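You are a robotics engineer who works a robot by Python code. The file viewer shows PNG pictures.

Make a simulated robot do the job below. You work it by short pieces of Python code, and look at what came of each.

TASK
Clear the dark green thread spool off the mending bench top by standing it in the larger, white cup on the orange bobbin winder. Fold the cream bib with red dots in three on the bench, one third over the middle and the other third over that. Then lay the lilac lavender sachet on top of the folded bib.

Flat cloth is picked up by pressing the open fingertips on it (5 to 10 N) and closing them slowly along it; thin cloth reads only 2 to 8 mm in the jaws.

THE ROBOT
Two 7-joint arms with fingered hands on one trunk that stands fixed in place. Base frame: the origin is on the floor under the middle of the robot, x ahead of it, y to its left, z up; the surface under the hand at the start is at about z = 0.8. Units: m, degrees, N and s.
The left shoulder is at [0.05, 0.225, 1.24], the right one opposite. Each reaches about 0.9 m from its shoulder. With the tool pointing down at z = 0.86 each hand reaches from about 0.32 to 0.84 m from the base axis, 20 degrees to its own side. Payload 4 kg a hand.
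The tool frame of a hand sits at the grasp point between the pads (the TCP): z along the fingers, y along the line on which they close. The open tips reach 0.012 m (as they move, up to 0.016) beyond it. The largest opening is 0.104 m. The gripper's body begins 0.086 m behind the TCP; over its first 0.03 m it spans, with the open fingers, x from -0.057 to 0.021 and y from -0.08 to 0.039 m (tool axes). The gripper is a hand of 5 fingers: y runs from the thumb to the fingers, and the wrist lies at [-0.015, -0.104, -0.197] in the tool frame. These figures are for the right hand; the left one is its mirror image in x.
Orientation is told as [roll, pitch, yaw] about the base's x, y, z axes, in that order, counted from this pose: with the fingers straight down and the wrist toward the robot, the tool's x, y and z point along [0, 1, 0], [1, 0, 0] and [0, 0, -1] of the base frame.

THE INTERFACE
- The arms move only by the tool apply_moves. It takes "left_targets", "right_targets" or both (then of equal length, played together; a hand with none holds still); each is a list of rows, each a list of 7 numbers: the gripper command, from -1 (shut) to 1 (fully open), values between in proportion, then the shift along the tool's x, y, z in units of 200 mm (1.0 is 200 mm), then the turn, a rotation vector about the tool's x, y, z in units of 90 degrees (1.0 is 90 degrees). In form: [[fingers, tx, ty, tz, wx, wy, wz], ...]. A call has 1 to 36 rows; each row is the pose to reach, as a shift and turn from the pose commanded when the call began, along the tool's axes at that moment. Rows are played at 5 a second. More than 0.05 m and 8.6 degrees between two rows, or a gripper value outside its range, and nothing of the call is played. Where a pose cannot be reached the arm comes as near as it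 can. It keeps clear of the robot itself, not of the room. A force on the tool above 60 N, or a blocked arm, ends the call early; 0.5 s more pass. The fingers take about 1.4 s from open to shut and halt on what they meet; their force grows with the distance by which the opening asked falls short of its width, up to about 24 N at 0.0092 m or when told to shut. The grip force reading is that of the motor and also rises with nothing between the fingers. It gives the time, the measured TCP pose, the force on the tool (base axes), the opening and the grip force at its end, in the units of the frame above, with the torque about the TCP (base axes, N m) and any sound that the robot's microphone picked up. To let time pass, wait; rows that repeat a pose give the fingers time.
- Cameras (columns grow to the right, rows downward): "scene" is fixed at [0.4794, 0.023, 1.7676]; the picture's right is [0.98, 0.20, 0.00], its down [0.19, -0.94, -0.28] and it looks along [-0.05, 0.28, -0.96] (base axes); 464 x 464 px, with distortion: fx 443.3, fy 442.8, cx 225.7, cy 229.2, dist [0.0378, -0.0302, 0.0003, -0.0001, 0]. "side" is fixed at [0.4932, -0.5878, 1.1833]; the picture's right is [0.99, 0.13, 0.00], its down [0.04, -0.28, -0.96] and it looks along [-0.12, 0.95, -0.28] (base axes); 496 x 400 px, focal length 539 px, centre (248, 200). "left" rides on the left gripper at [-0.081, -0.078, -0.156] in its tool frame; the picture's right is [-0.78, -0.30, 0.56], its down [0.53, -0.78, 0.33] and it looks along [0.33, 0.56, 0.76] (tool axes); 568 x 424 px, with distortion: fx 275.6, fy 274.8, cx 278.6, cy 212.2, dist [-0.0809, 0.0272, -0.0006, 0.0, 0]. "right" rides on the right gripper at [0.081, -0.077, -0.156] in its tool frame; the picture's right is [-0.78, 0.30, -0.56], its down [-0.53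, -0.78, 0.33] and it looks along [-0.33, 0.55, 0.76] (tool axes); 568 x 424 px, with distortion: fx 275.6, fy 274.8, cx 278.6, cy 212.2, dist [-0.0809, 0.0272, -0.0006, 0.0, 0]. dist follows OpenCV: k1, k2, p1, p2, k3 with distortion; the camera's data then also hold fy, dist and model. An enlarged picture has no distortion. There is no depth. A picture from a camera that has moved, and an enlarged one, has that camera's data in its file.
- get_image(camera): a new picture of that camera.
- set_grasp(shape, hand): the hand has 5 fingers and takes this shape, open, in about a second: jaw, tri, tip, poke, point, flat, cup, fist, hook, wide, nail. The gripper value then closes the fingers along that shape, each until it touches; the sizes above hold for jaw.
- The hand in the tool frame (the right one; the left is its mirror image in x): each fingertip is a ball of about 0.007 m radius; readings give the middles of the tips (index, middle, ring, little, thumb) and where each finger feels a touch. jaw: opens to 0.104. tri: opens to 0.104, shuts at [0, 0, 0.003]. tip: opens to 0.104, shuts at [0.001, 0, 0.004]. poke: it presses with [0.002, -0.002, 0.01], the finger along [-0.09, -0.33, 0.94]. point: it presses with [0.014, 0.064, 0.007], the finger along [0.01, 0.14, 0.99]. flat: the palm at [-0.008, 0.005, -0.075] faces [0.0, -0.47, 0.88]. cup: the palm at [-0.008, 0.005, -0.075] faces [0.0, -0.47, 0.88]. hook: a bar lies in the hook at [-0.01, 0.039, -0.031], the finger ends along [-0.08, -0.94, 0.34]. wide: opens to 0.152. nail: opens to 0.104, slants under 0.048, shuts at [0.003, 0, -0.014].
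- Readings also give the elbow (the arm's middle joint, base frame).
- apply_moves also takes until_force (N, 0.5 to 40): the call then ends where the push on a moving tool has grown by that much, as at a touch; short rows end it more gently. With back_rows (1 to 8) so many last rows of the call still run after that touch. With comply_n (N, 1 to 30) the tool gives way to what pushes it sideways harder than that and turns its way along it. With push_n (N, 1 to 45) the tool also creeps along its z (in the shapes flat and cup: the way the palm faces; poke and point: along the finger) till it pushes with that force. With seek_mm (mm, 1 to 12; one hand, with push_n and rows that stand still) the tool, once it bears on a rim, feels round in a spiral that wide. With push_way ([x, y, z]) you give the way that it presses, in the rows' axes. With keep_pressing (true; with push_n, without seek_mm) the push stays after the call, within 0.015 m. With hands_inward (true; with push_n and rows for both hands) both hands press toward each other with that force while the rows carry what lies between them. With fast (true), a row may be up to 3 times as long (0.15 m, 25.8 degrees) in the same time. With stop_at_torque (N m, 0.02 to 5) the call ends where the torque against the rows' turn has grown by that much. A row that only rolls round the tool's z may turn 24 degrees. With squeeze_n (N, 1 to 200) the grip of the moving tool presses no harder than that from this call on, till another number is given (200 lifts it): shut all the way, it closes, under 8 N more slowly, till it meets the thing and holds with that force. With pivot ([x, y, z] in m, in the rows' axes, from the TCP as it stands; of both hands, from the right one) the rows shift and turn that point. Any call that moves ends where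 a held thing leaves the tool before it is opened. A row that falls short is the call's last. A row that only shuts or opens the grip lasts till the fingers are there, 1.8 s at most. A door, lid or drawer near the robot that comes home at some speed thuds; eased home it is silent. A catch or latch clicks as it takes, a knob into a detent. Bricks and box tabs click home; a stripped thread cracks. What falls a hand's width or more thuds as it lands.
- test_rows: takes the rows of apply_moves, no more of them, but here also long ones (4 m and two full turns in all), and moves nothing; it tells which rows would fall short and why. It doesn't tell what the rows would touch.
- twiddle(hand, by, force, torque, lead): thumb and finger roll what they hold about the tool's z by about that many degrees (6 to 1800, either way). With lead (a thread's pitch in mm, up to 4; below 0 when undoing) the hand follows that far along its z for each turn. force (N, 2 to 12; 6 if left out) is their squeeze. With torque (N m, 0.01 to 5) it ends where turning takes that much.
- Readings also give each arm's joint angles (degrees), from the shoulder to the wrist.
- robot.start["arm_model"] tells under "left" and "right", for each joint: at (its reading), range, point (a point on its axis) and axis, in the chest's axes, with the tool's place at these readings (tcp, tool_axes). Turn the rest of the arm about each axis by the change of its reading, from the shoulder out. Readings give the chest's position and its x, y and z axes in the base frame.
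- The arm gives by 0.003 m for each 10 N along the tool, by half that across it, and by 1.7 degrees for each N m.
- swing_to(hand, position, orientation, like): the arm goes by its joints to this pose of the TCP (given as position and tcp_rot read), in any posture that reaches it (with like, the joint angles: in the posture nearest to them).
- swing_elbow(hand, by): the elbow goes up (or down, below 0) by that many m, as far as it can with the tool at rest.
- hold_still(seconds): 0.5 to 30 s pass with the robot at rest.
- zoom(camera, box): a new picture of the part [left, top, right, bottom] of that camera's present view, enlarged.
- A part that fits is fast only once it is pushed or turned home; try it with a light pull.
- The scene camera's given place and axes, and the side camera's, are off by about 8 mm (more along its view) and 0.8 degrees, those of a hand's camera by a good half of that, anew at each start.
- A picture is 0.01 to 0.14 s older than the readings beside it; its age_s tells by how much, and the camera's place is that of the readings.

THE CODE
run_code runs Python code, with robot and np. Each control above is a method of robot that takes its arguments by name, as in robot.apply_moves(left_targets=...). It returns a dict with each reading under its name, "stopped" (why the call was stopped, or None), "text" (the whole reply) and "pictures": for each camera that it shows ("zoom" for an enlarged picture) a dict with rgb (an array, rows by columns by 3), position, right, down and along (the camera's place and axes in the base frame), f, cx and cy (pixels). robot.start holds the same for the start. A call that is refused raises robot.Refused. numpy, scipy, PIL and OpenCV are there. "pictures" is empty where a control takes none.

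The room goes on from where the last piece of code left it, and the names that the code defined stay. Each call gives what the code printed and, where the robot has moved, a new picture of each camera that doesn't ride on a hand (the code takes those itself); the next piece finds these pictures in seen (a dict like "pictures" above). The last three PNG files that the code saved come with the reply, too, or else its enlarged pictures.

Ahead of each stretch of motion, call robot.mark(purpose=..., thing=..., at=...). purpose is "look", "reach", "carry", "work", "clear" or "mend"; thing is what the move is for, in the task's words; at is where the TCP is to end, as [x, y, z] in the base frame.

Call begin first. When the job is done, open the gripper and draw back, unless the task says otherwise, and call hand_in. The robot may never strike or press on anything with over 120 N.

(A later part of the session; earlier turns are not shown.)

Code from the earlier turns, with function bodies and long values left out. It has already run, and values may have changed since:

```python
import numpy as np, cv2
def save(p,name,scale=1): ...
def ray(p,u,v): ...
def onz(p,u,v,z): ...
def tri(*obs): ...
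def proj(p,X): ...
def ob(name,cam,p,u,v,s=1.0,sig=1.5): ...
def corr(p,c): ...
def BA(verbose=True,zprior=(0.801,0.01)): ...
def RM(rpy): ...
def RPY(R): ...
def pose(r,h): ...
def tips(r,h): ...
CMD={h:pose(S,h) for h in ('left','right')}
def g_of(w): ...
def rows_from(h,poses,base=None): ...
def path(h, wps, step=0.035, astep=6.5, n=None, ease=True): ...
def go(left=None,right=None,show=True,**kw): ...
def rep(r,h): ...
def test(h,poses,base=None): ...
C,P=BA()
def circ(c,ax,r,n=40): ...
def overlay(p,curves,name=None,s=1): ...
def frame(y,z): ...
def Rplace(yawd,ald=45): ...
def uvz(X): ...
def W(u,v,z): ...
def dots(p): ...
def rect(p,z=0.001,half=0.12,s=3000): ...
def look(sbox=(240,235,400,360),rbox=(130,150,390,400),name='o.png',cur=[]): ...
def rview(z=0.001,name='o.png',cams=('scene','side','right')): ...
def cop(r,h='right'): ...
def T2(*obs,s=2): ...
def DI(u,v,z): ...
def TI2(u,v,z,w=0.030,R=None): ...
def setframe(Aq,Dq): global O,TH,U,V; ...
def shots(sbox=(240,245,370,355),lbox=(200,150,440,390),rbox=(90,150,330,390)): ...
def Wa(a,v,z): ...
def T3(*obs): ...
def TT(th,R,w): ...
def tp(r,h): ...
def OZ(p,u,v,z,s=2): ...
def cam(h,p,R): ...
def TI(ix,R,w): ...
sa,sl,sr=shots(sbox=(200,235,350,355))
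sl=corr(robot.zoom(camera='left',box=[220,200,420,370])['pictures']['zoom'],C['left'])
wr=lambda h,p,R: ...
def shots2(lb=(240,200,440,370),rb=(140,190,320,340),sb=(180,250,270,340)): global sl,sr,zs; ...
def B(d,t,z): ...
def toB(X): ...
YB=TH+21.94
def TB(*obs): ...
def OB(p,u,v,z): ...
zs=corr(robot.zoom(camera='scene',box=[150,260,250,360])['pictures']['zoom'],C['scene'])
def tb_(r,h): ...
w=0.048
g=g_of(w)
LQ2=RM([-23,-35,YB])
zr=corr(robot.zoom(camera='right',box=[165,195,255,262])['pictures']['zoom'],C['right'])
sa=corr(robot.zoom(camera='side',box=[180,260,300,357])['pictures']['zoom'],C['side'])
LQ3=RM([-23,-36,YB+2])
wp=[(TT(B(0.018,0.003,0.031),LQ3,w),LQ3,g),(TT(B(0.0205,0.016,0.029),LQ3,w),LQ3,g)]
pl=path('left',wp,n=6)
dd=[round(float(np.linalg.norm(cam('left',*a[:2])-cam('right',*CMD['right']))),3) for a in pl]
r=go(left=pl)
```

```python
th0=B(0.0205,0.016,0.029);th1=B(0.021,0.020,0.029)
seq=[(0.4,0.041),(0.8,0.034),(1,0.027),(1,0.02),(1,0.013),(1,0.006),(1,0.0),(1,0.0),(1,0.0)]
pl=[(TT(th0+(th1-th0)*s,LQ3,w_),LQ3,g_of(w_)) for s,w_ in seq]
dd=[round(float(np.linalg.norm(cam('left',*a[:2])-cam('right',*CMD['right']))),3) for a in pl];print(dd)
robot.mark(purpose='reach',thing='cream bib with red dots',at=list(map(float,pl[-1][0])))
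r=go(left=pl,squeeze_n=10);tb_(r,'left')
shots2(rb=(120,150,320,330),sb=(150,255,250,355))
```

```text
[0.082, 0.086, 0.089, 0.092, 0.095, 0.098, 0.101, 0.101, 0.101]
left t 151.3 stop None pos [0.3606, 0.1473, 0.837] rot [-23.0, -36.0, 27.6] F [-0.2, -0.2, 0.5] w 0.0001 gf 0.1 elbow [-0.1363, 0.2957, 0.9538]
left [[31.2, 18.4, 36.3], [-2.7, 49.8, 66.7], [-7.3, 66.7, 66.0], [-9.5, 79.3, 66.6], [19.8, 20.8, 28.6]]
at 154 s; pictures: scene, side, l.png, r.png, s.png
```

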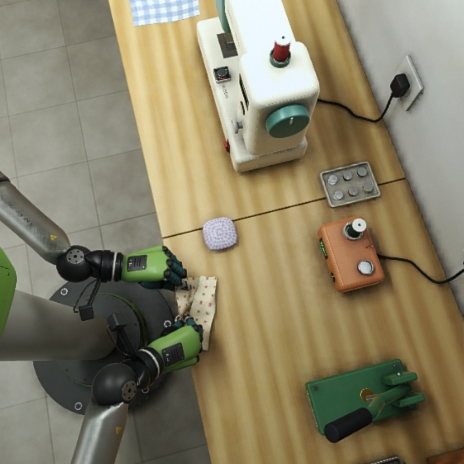

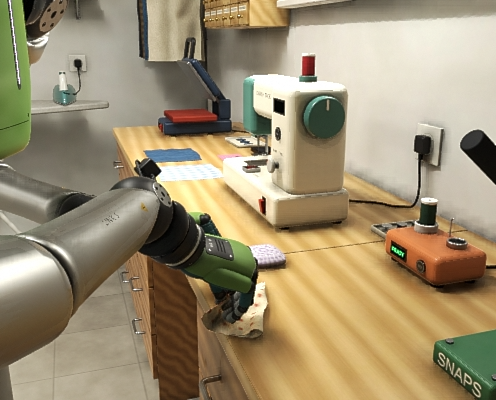

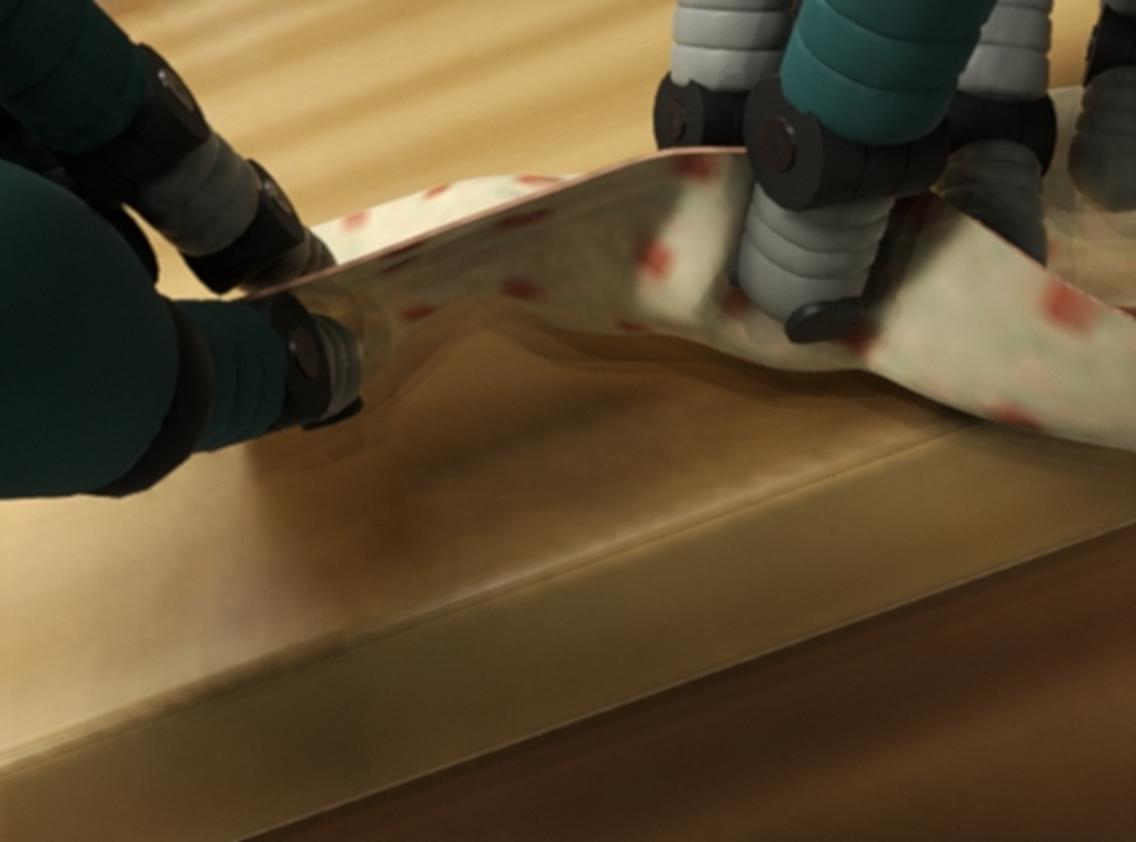

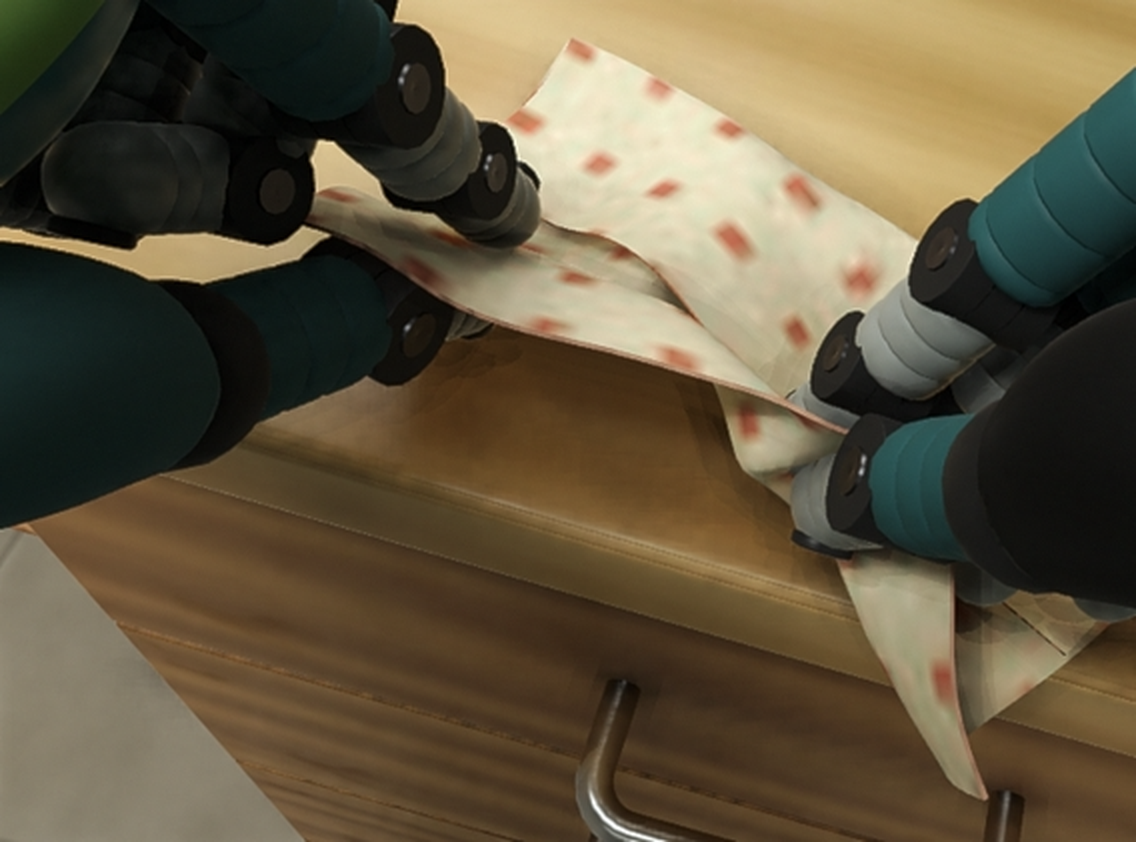

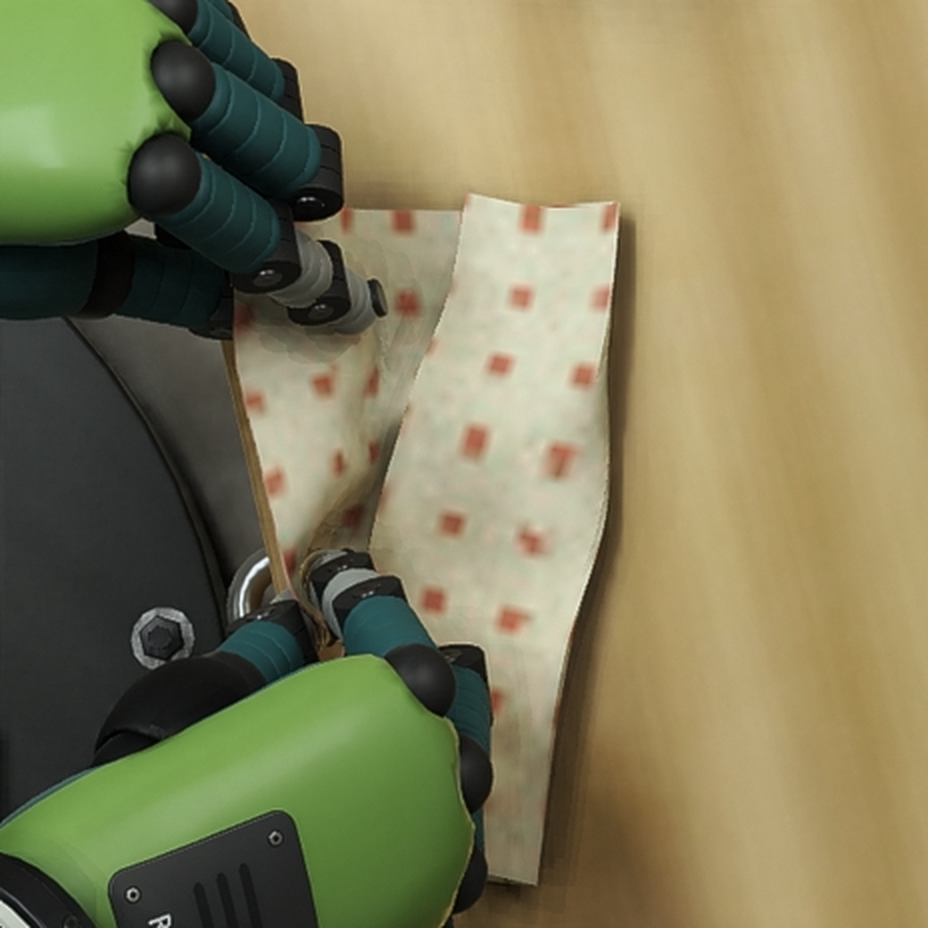

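```python
r=robot.hold_still(seconds=0.5)
print({k:r[k] for k in ('left_gripper_width','left_grip_force','right_grip_force','left_fingertips','right_fingertips','left_contact_force','right_contact_force')})
print([l for l in r['text'].split('\n') if 'touch' in l])
zr=corr(robot.zoom(camera='right',box=[170,170,250,235])['pictures']['zoom'],C['right']);save(zr,'r.png',2)
```

```text
{'left_gripper_width': 0.0001, 'left_grip_force': 9.6, 'right_grip_force': 10.3, 'left_fingertips': [[-0.0031, 0.0034, 0.0043], [0.0079, -0.0033, -0.058], [0.0248, -0.0037, -0.0654], [0.0365, -0.0051, -0.0697], [0.0017, -0.0091, 0.0054]], 'right_fingertips': [[0.0071, 0.0056, 0.0047], [-0.0112, 0.0028, 0.0058], [-0.0266, -0.0006, 0.0001], [-0.0419, 0.0023, -0.012], [-0.0011, -0.0021, 0.004]], 'left_contact_force': [0.4, -0.2, -0.2], 'right_contact_force': [0.0, -0.9, 0.0]}
[]
at 160 s; pictures: scene, side, r.png
```

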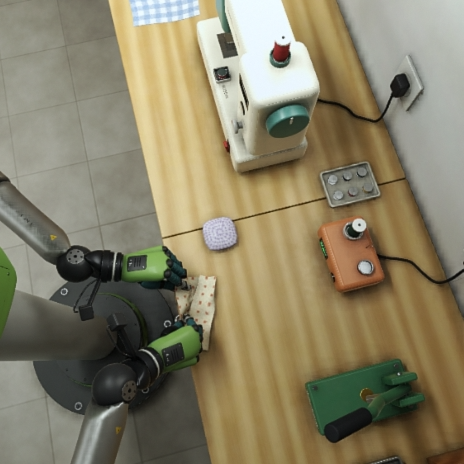

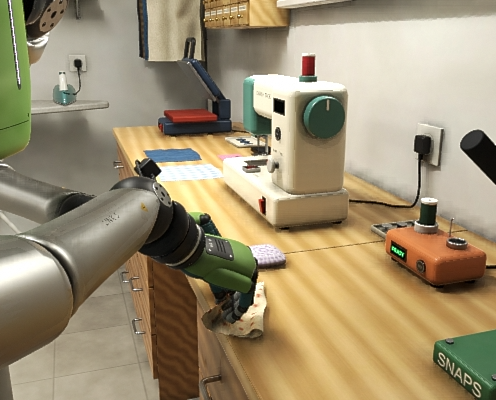

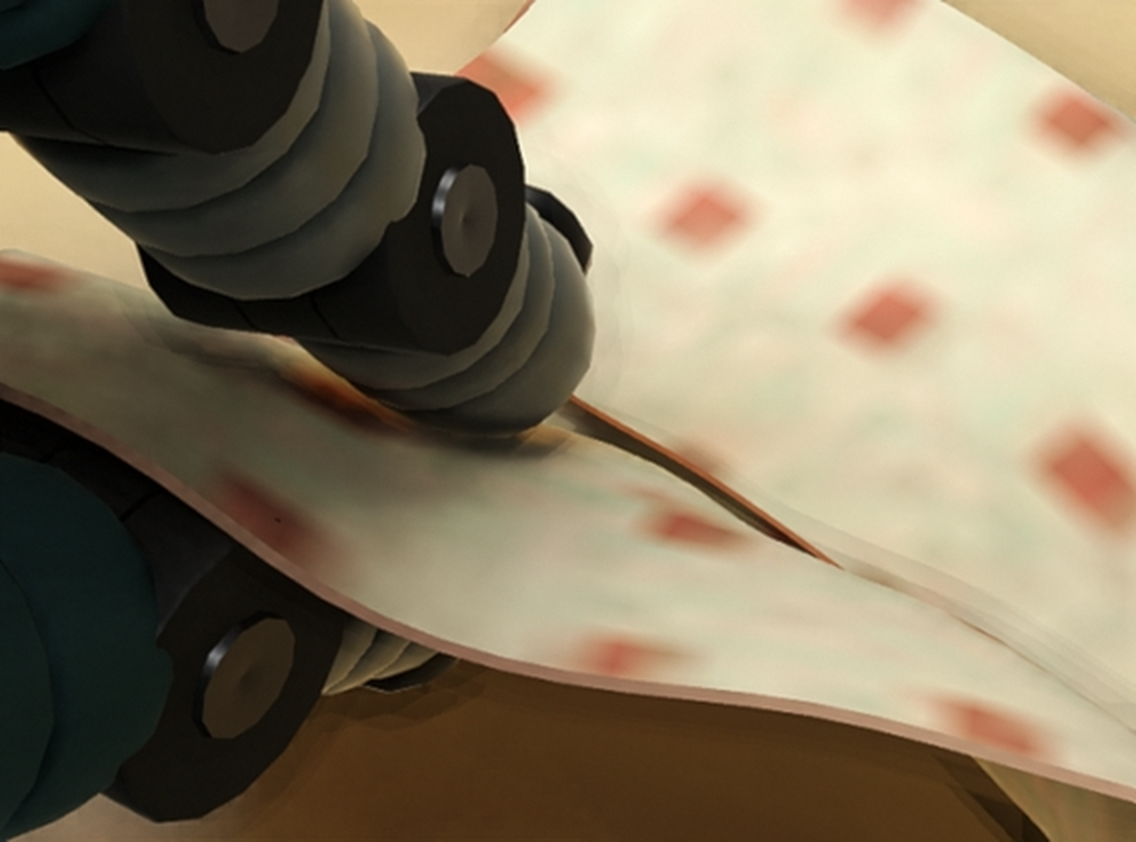

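```python
zs=corr(robot.zoom(camera='scene',box=[150,255,250,355])['pictures']['zoom'],C['scene']);save(zs,'s.png',2)
sa=corr(robot.zoom(camera='side',box=[180,260,300,357])['pictures']['zoom'],C['side']);save(sa,'l.png',2)
sr=corr(robot.zoom(camera='right',box=[120,150,320,330])['pictures']['zoom'],C['right']);save(sr,'r.png',2)
for h in('left','right'): print(h,toB(pose(r,h)[0]),toB(CMD[h][0]));tb_(r,h)
```

```text
left [24.4 22.9 36.5] [25.  21.3 35.3]
left [[29.0, 18.6, 36.3], [-8.9, 51.6, 75.3], [-10.1, 70.0, 75.2], [-11.3, 82.4, 73.9], [20.4, 22.2, 26.6]]
right [  4.7 -46.   30.1] [  4. -46.  30.]
right [[10.9, -37.9, 29.1], [7.3, -53.7, 20.1], [2.9, -69.8, 18.5], [4.3, -89.0, 22.9], [2.8, -45.1, 25.9]]
at 166 s; pictures: s.png, l.png, r.png
```

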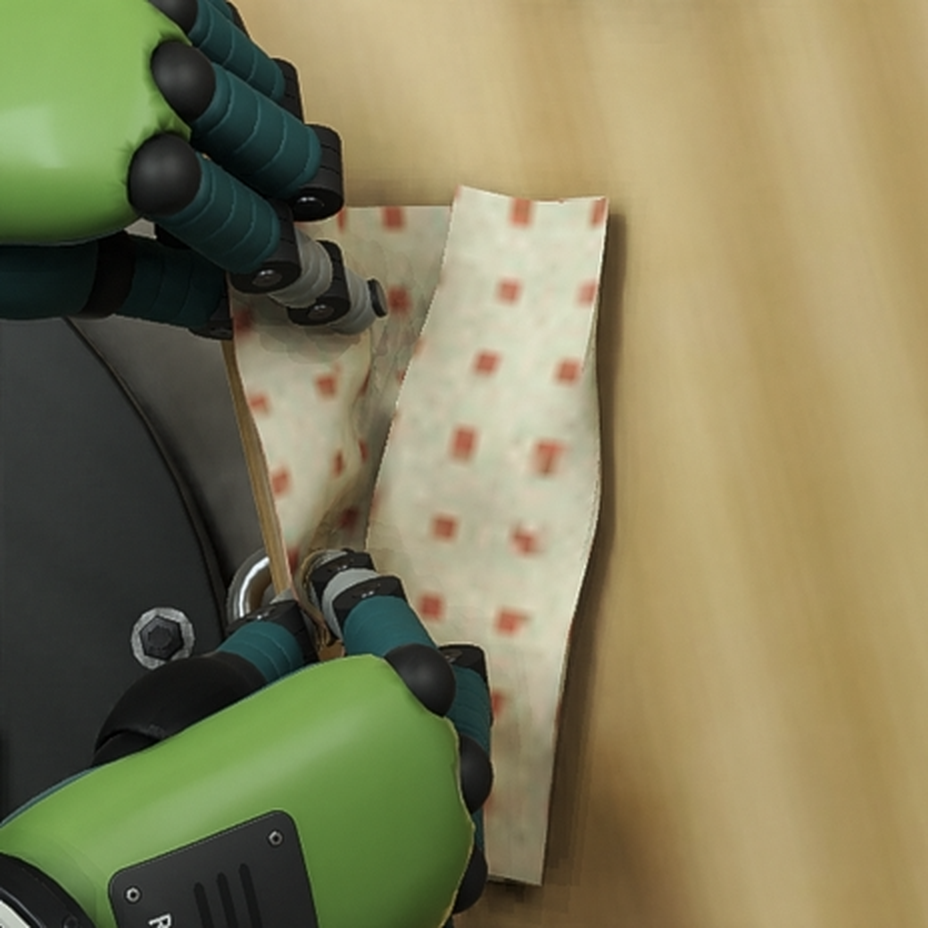

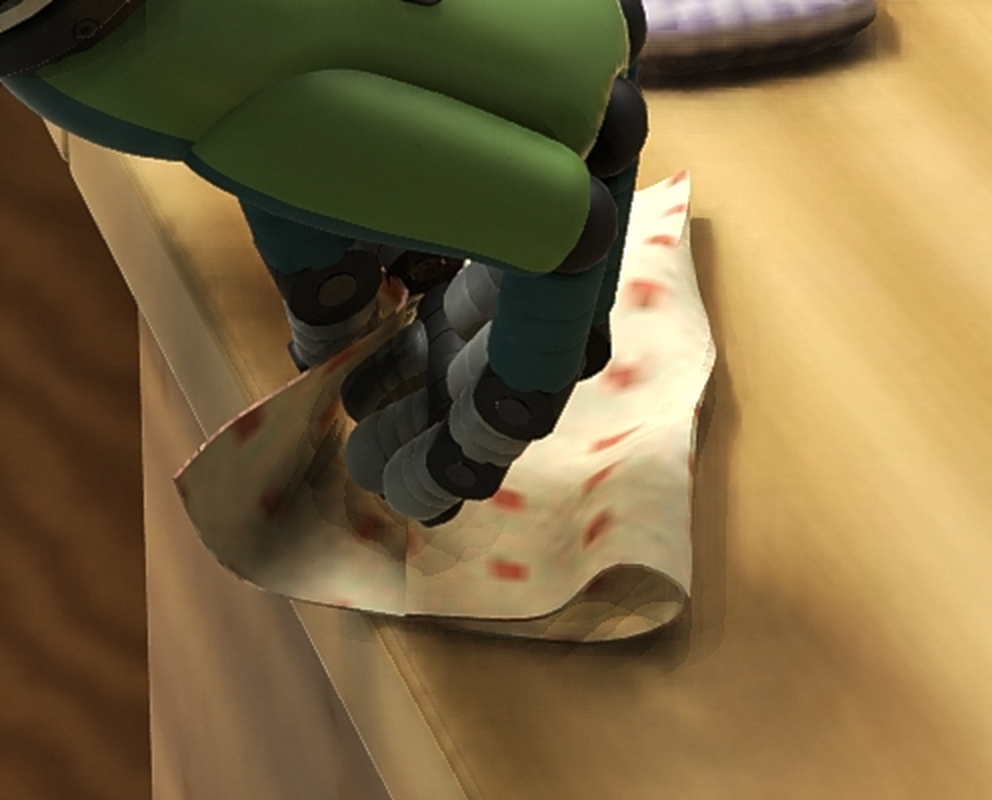

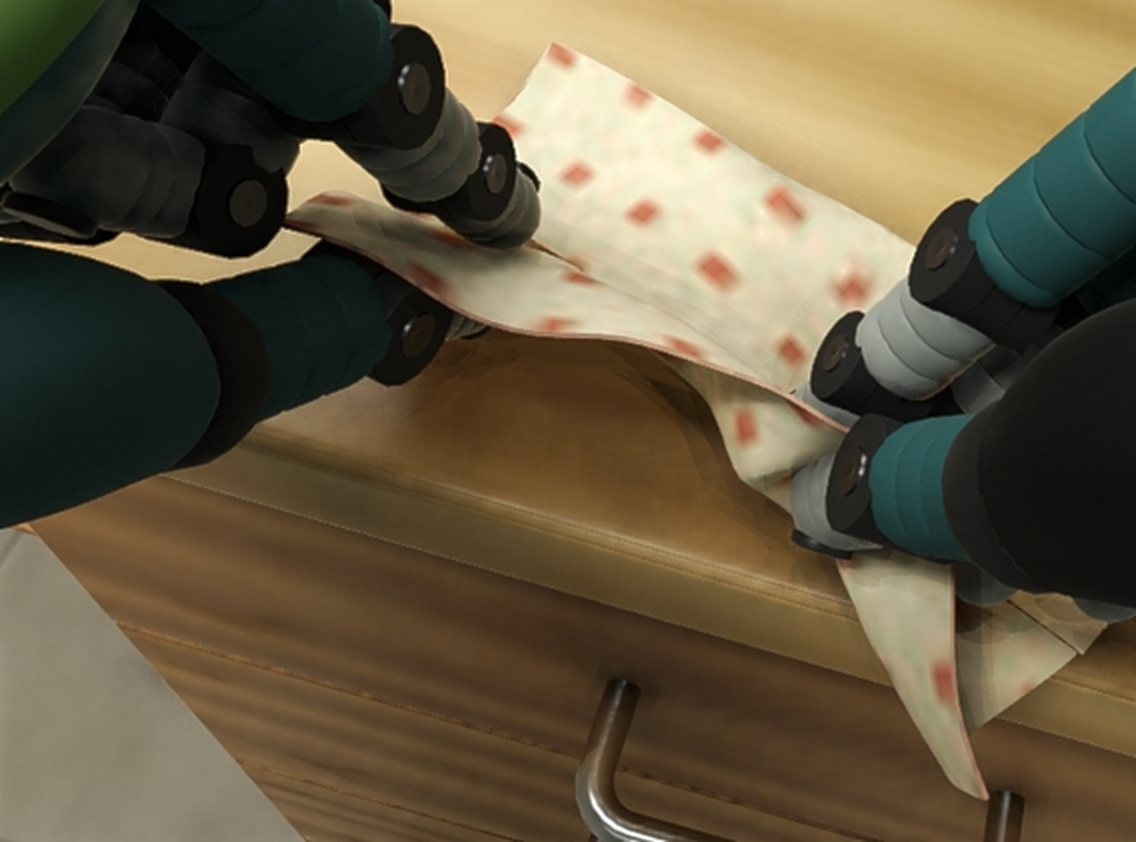

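```python
FL=TB((zs,607,197),(sa,689,171))[0]/1000;FR=TB((zs,541,885),(sa,688,595))[0]/1000;print(FL,FR)
vt=(FL-FR)[:2];vt/=np.linalg.norm(vt);ut=np.array([vt[1],-vt[0]]);ang=np.degrees(np.arctan2(ut[1],ut[0]));print(ang)
def F(x,s,z):
    q=FL[:2]+ut*x-vt*s;return B(q[0],q[1],z)
def toF(X):
    q=toB(X)/1000;return np.round(np.array([(q[:2]-FL[:2])@ut,-(q[:2]-FL[:2])@vt,q[2]])*1000,1)
CL=np.array([-0.0007,-0.0028,0.0048]);CR=np.array([-0.0015,0.001,0.0045])
def PC(c,R,off): return c-R@off
for h,o in(('left',CL),('right',CR)): print(h,toF(CMD[h][0]+CMD[h][1]@o))
YT=YB+ang
def W2(x,s,z,rpy,off): R=RM(rpy);return (PC(F(x,s,z),R,off),R,-1)
pl=path('left',[W2(-0.060,0.033,0.028,[-26,-22,YT+18],CL),W2(-0.054,0.031,0.025,[-29,-8,YT+14],CL),W2(-0.046,0.031,0.023,[-30,2,YT+12],CL)],n=11)
pr=path('right',[W2(-0.057,0.103,0.026,[26,6,YT+19],CR),W2(-0.053,0.103,0.025,[25,14,YT+20],CR),W2(-0.045,0.103,0.023,[24,22,YT+20],CR)],n=11)
dd=[round(float(np.linalg.norm(cam('left',*a[:2])-cam('right',*b[:2]))),3) for a,b in zip(pl,pr)];print(dd)
t=robot.test_rows(left_targets=rows_from('left',pl),right_targets=rows_from('right',pr))['text'];print(t)
```

```text
[0.0941 0.0333 0.0085] [ 0.0422 -0.1148  0.0099]
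-19.31244555445844
left [-60.1  36.4  30.3]
right [-57.8 103.8  25.3]
[0.1, 0.1, 0.099, 0.099, 0.099, 0.099, 0.098, 0.096, 0.093, 0.09, 0.088]
every row is in reach
left fingertips at the last pose, as now bent (base frame): [[0.383, 0.153, 0.826], [0.365, 0.189, 0.875], [0.358, 0.206, 0.874], [0.353, 0.217, 0.871], [0.37, 0.15, 0.824]]
right fingertips at the last pose, as now bent (base frame): [[0.388, 0.089, 0.824], [0.39, 0.072, 0.818], [0.394, 0.055, 0.818], [0.406, 0.04, 0.822], [0.384, 0.078, 0.825]]
at 170 s; pictures: scene, side
```

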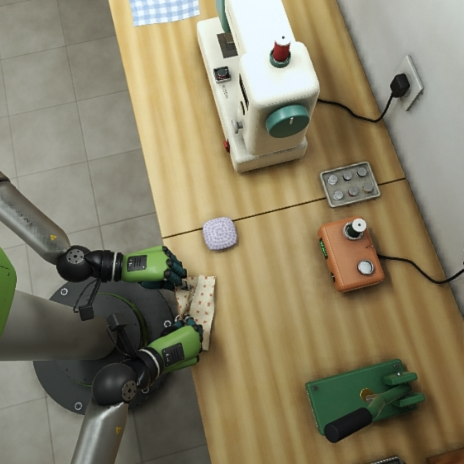

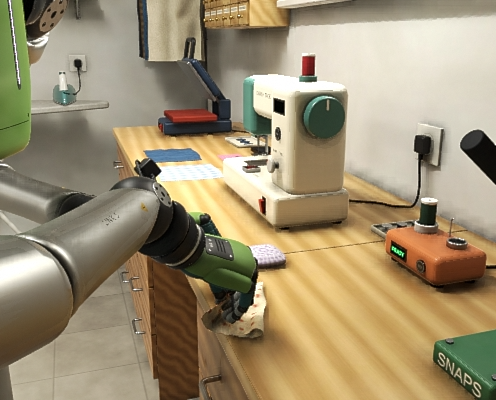

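```python
pl=path('left',[W2(-0.062,0.033,0.026,[-26,-22,YT+18],CL),W2(-0.057,0.031,0.023,[-29,-8,YT+14],CL),W2(-0.047,0.031,0.024,[-30,2,YT+12],CL)],n=11)
pr=path('right',[W2(-0.058,0.103,0.025,[26,6,YT+19],CR),W2(-0.055,0.103,0.024,[25,14,YT+20],CR),W2(-0.046,0.103,0.024,[24,22,YT+20],CR)],n=11)
robot.mark(purpose='work',thing='cream bib with red dots',at=list(map(float,pr[-1][0])))
r=go(left=pl,right=pr)
def tf_(r,h): print(h,[toF(x).tolist() for x in tips(r,h)])
tf_(r,'left');tf_(r,'right')
def shots3(lb=(240,170,460,360),sab=(180,260,300,357),sb=(155,255,255,355)):
    global sl,sa,zs
    sl=corr(robot.zoom(camera='left',box=list(lb))['pictures']['zoom'],C['left']);save(sl,'l.png',2)
    sa=corr(robot.zoom(camera='side',box=list(sab))['pictures']['zoom'],C['side']);save(sa,'r.png',2)
    zs=corr(robot.zoom(camera='scene',box=list(sb))['pictures']['zoom'],C['scene']);save(zs,'s.png',2)
shots3()
```

```text
left t 173.7 stop None pos [0.3756, 0.1546, 0.8282] rot [-29.7, 1.9, 18.6] F [-0.2, 0.7, -0.7] w 0.0001 gf 10.3 elbow [-0.0077, 0.4329, 0.9671]
right t 173.7 stop None pos [0.3869, 0.0797, 0.8296] rot [23.6, 21.7, 25.6] F [-0.4, -0.2, 0.0] w 0.0 gf 9.8 elbow [0.3441, -0.3388, 1.0861]
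left [[-42.4, 31.2, 25.4], [-56.2, -7.2, 74.3], [-60.6, -25.1, 72.3], [-64.7, -36.7, 70.3], [-55.5, 30.4, 22.5]]
right [[-41.9, 93.4, 25.7], [-41.8, 110.6, 19.0], [-39.5, 127.2, 19.3], [-29.0, 143.6, 22.9], [-46.9, 103.4, 26.1]]
at 176 s; pictures: scene, side, l.png, r.png, s.png
```

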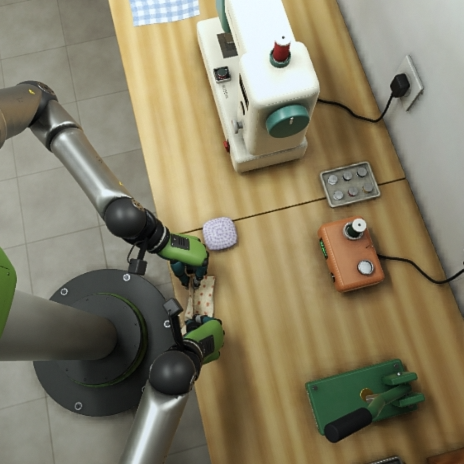

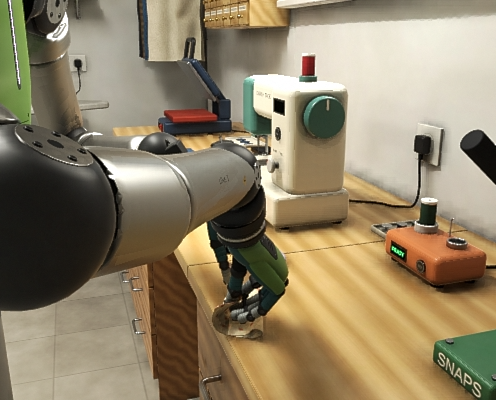

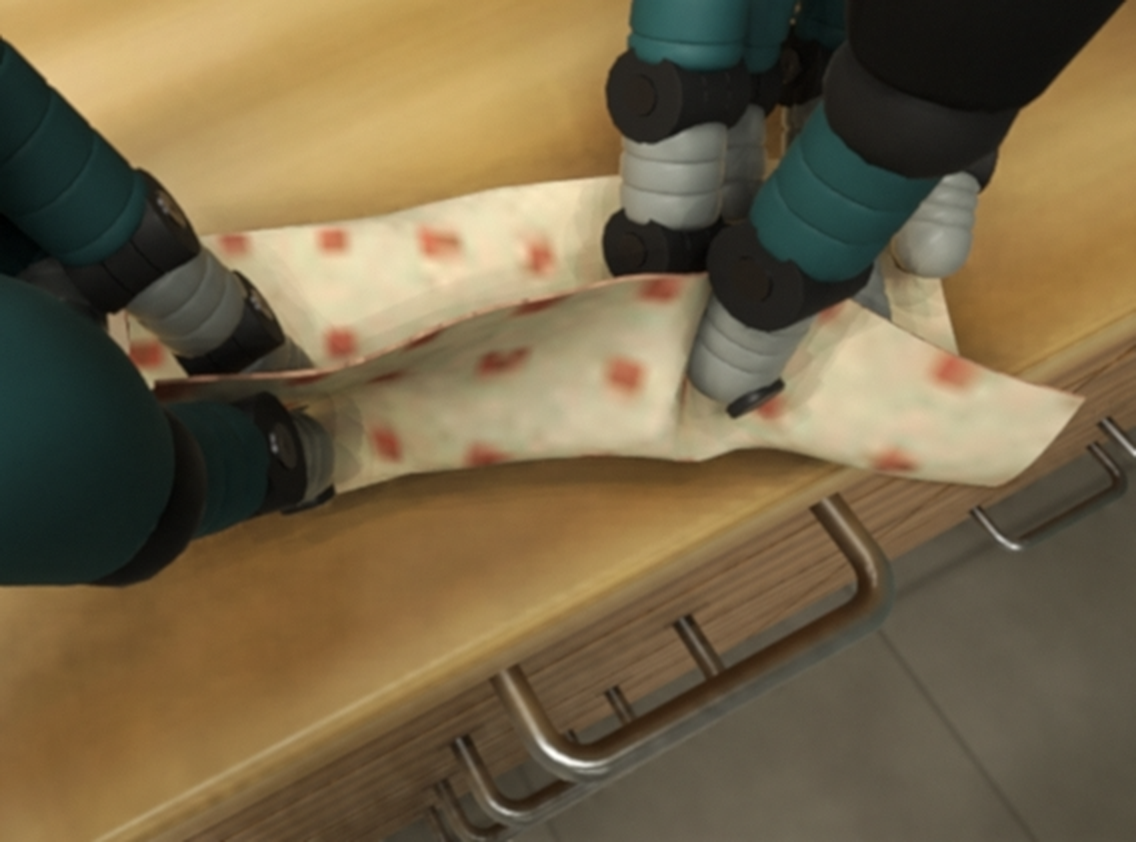

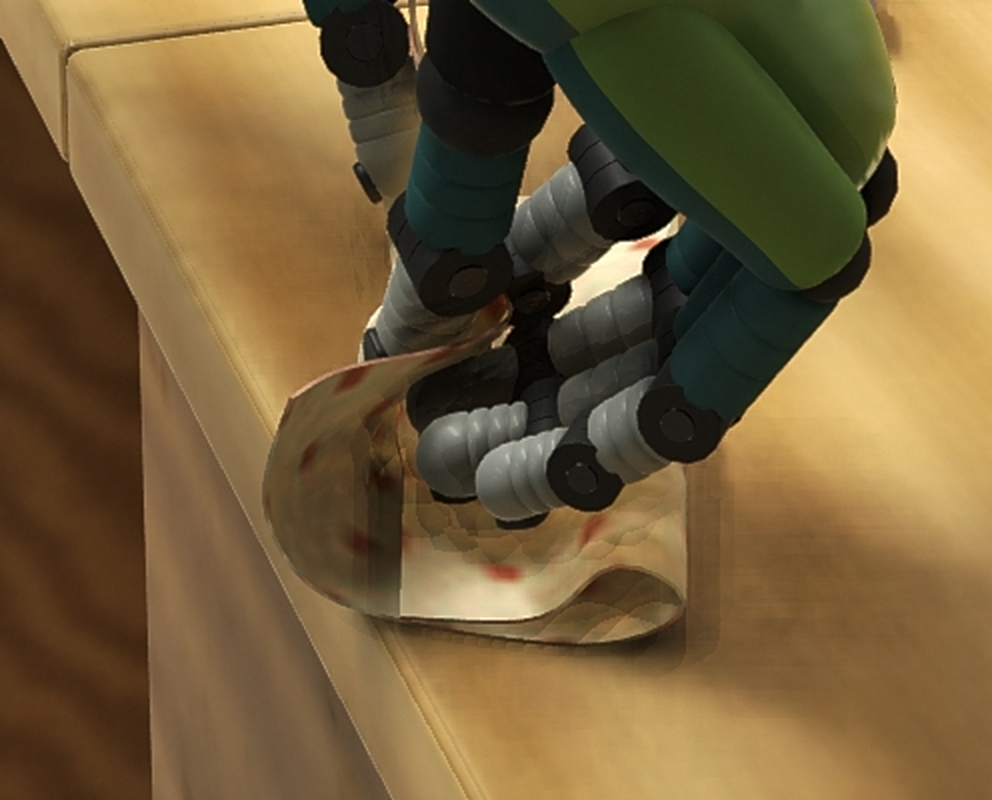

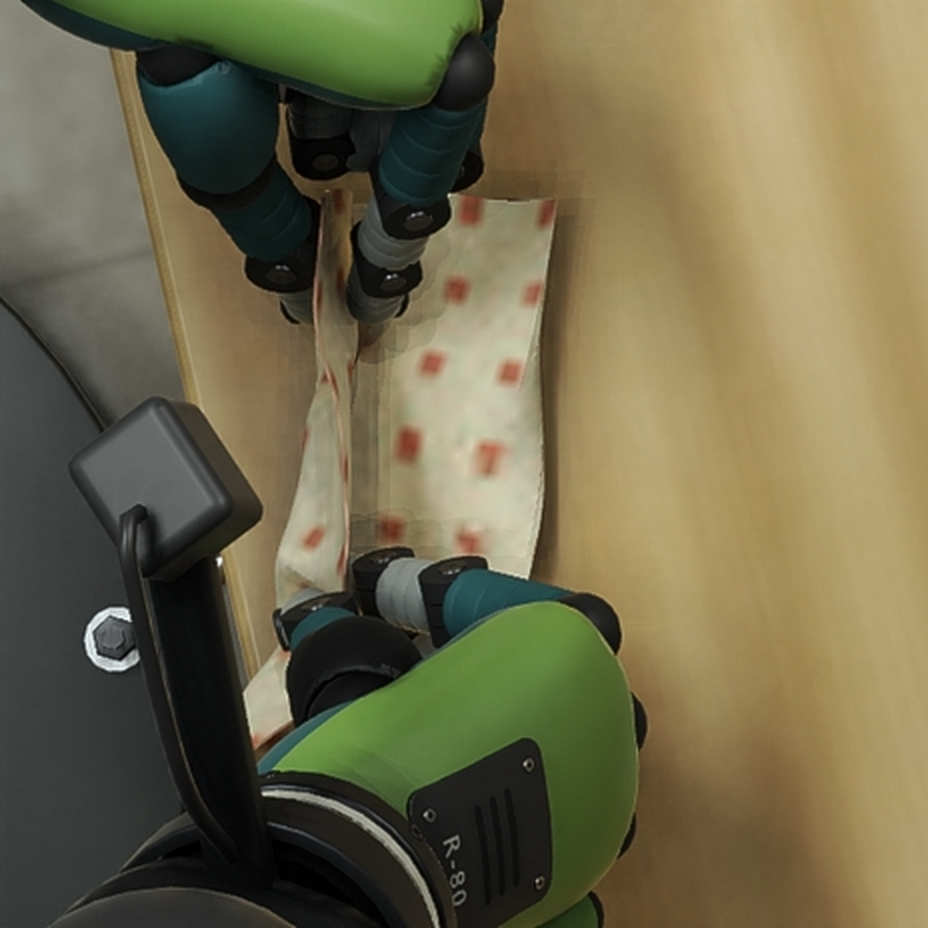

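```python
pl=path('left',[W2(-0.033,0.031,0.022,[-30,16,YT+10],CL)],n=6)
pr=path('right',[W2(-0.033,0.103,0.025,[22,33,YT+20],CR)],n=6)
dd=[round(float(np.linalg.norm(cam('left',*a[:2])-cam('right',*b[:2]))),3) for a,b in zip(pl,pr)];print(dd)
t=robot.test_rows(left_targets=rows_from('left',pl),right_targets=rows_from('right',pr))['text'];print(t)
if t.startswith('every row') and min(dd)>0.07:
    robot.mark(purpose='work',thing='cream bib with red dots',at=list(map(float,pr[-1][0])))
    r=go(left=pl,right=pr);tf_(r,'left');tf_(r,'right');shots3()
```

```text
[0.086, 0.083, 0.08, 0.076, 0.073, 0.071]
every row is in reach
left fingertips at the last pose, as now bent (base frame): [[0.396, 0.154, 0.823], [0.391, 0.194, 0.872], [0.384, 0.211, 0.871], [0.379, 0.222, 0.869], [0.383, 0.152, 0.825]]
right fingertips at the last pose, as now bent (base frame): [[0.4, 0.09, 0.825], [0.401, 0.073, 0.82], [0.406, 0.056, 0.822], [0.418, 0.041, 0.825], [0.396, 0.08, 0.828]]
left t 182.6 stop None pos [0.3917, 0.1565, 0.8279] rot [-29.8, 15.8, 16.7] F [0.0, -0.9, -0.2] w 0.0001 gf 9.8 elbow [0.0457, 0.4509, 0.9732]
right t 182.6 stop None pos [0.3996, 0.081, 0.8305] rot [21.3, 32.6, 25.7] F [-0.8, -0.9, 0.0] w 0.0 gf 10.1 elbow [0.3648, -0.305, 1.1004]
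left [[-27.0, 31.2, 24.4], [-27.8, -9.9, 72.9], [-32.1, -27.8, 71.2], [-36.2, -39.5, 69.5], [-39.7, 28.9, 24.8]]
right [[-30.0, 93.8, 25.5], [-30.5, 111.7, 20.5], [-27.8, 128.1, 22.1], [-16.4, 143.8, 25.4], [-34.6, 103.8, 27.7]]
at 185 s; pictures: scene, side, l.png, r.png, s.png
```

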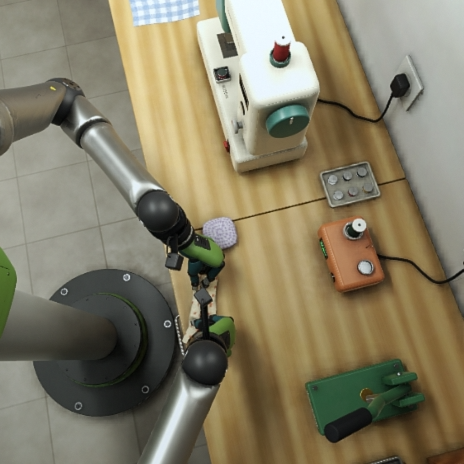

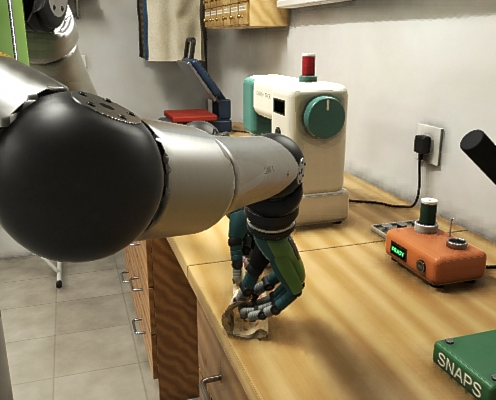

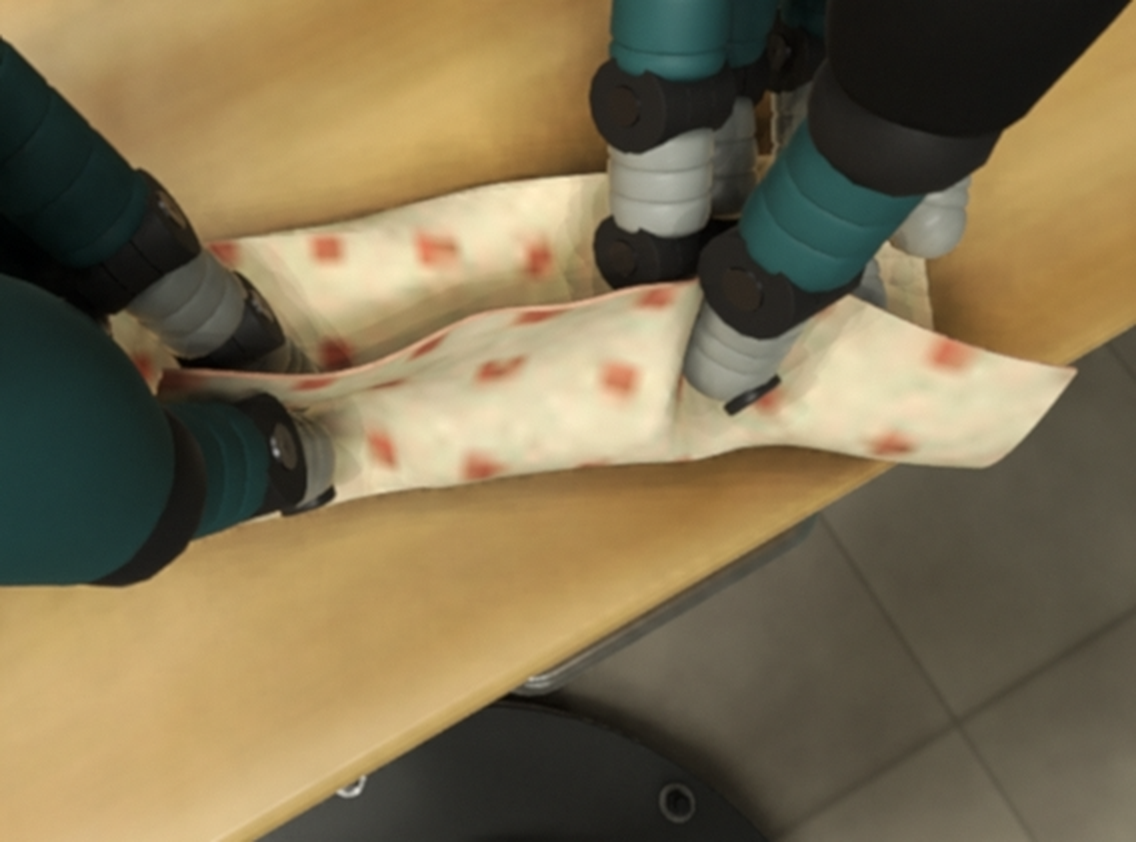

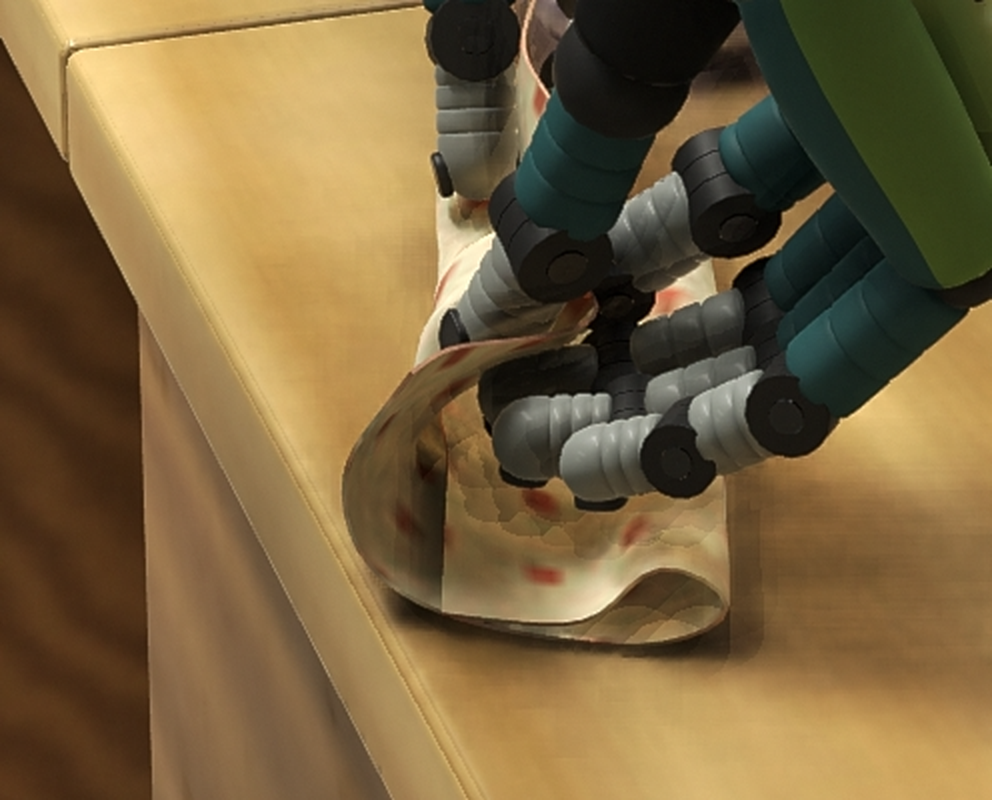

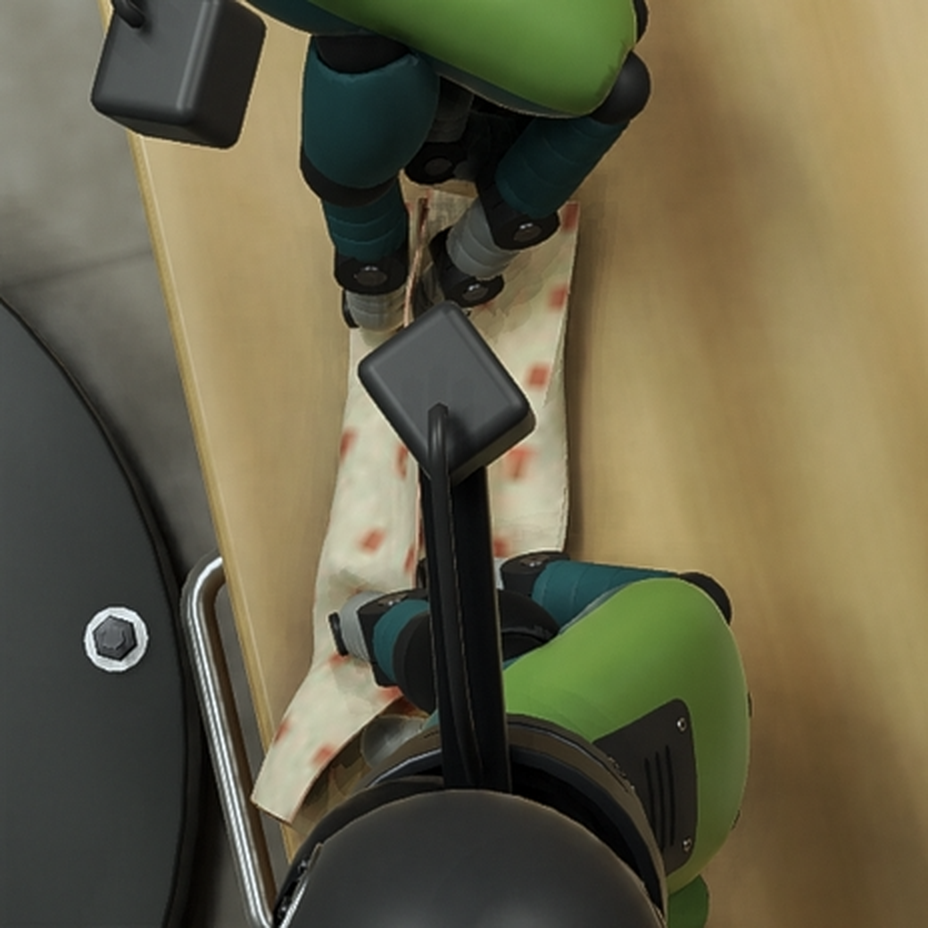

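```python
def tipx(FLpx,FRpx): return toF(onz(zs,(FLpx[0]+.5)/2-.5,(FLpx[1]+.5)/2-.5,0.809)), toF(onz(sa,(FRpx[0]+.5)/2-.5,(FRpx[1]+.5)/2-.5,0.8095))
print(tipx((579,202),(728,603)))
pl=path('left',[W2(-0.018,0.031,0.023,[-30,14,YT+10],CL)],n=5)
pr=path('right',[W2(-0.016,0.103,0.025,[22,33,YT+20],CR)],n=5)
robot.mark(purpose='work',thing='cream bib with red dots',at=list(map(float,pr[-1][0])))
r=go(left=pl,right=pr);tf_(r,'left');tf_(r,'right');shots3(sab=(190,260,310,357))
```

```text
(array([4.3, 0.7, 8.5]), array([  5.7, 157.6,   9. ]))
left t 186.8 stop None pos [0.4064, 0.1585, 0.8294] rot [-29.8, 14.2, 16.5] F [-0.3, 0.2, 0.3] w 0.0001 gf 10.4 elbow [0.0588, 0.4471, 0.9677]
right t 186.8 stop None pos [0.4178, 0.0835, 0.8294] rot [21.3, 32.6, 25.7] F [0.1, 0.3, 0.4] w 0.0 gf 9.5 elbow [0.3635, -0.3036, 1.1028]
left [[-12.1, 30.8, 25.9], [-14.1, -10.0, 74.7], [-18.3, -27.9, 72.9], [-22.3, -39.7, 71.2], [-24.8, 28.4, 26.0]]
right [[-11.6, 93.3, 24.4], [-12.2, 111.1, 19.4], [-9.4, 127.6, 21.0], [2.0, 143.3, 24.3], [-16.3, 103.3, 26.6]]
at 189 s; pictures: scene, side, l.png, r.png, s.png
```

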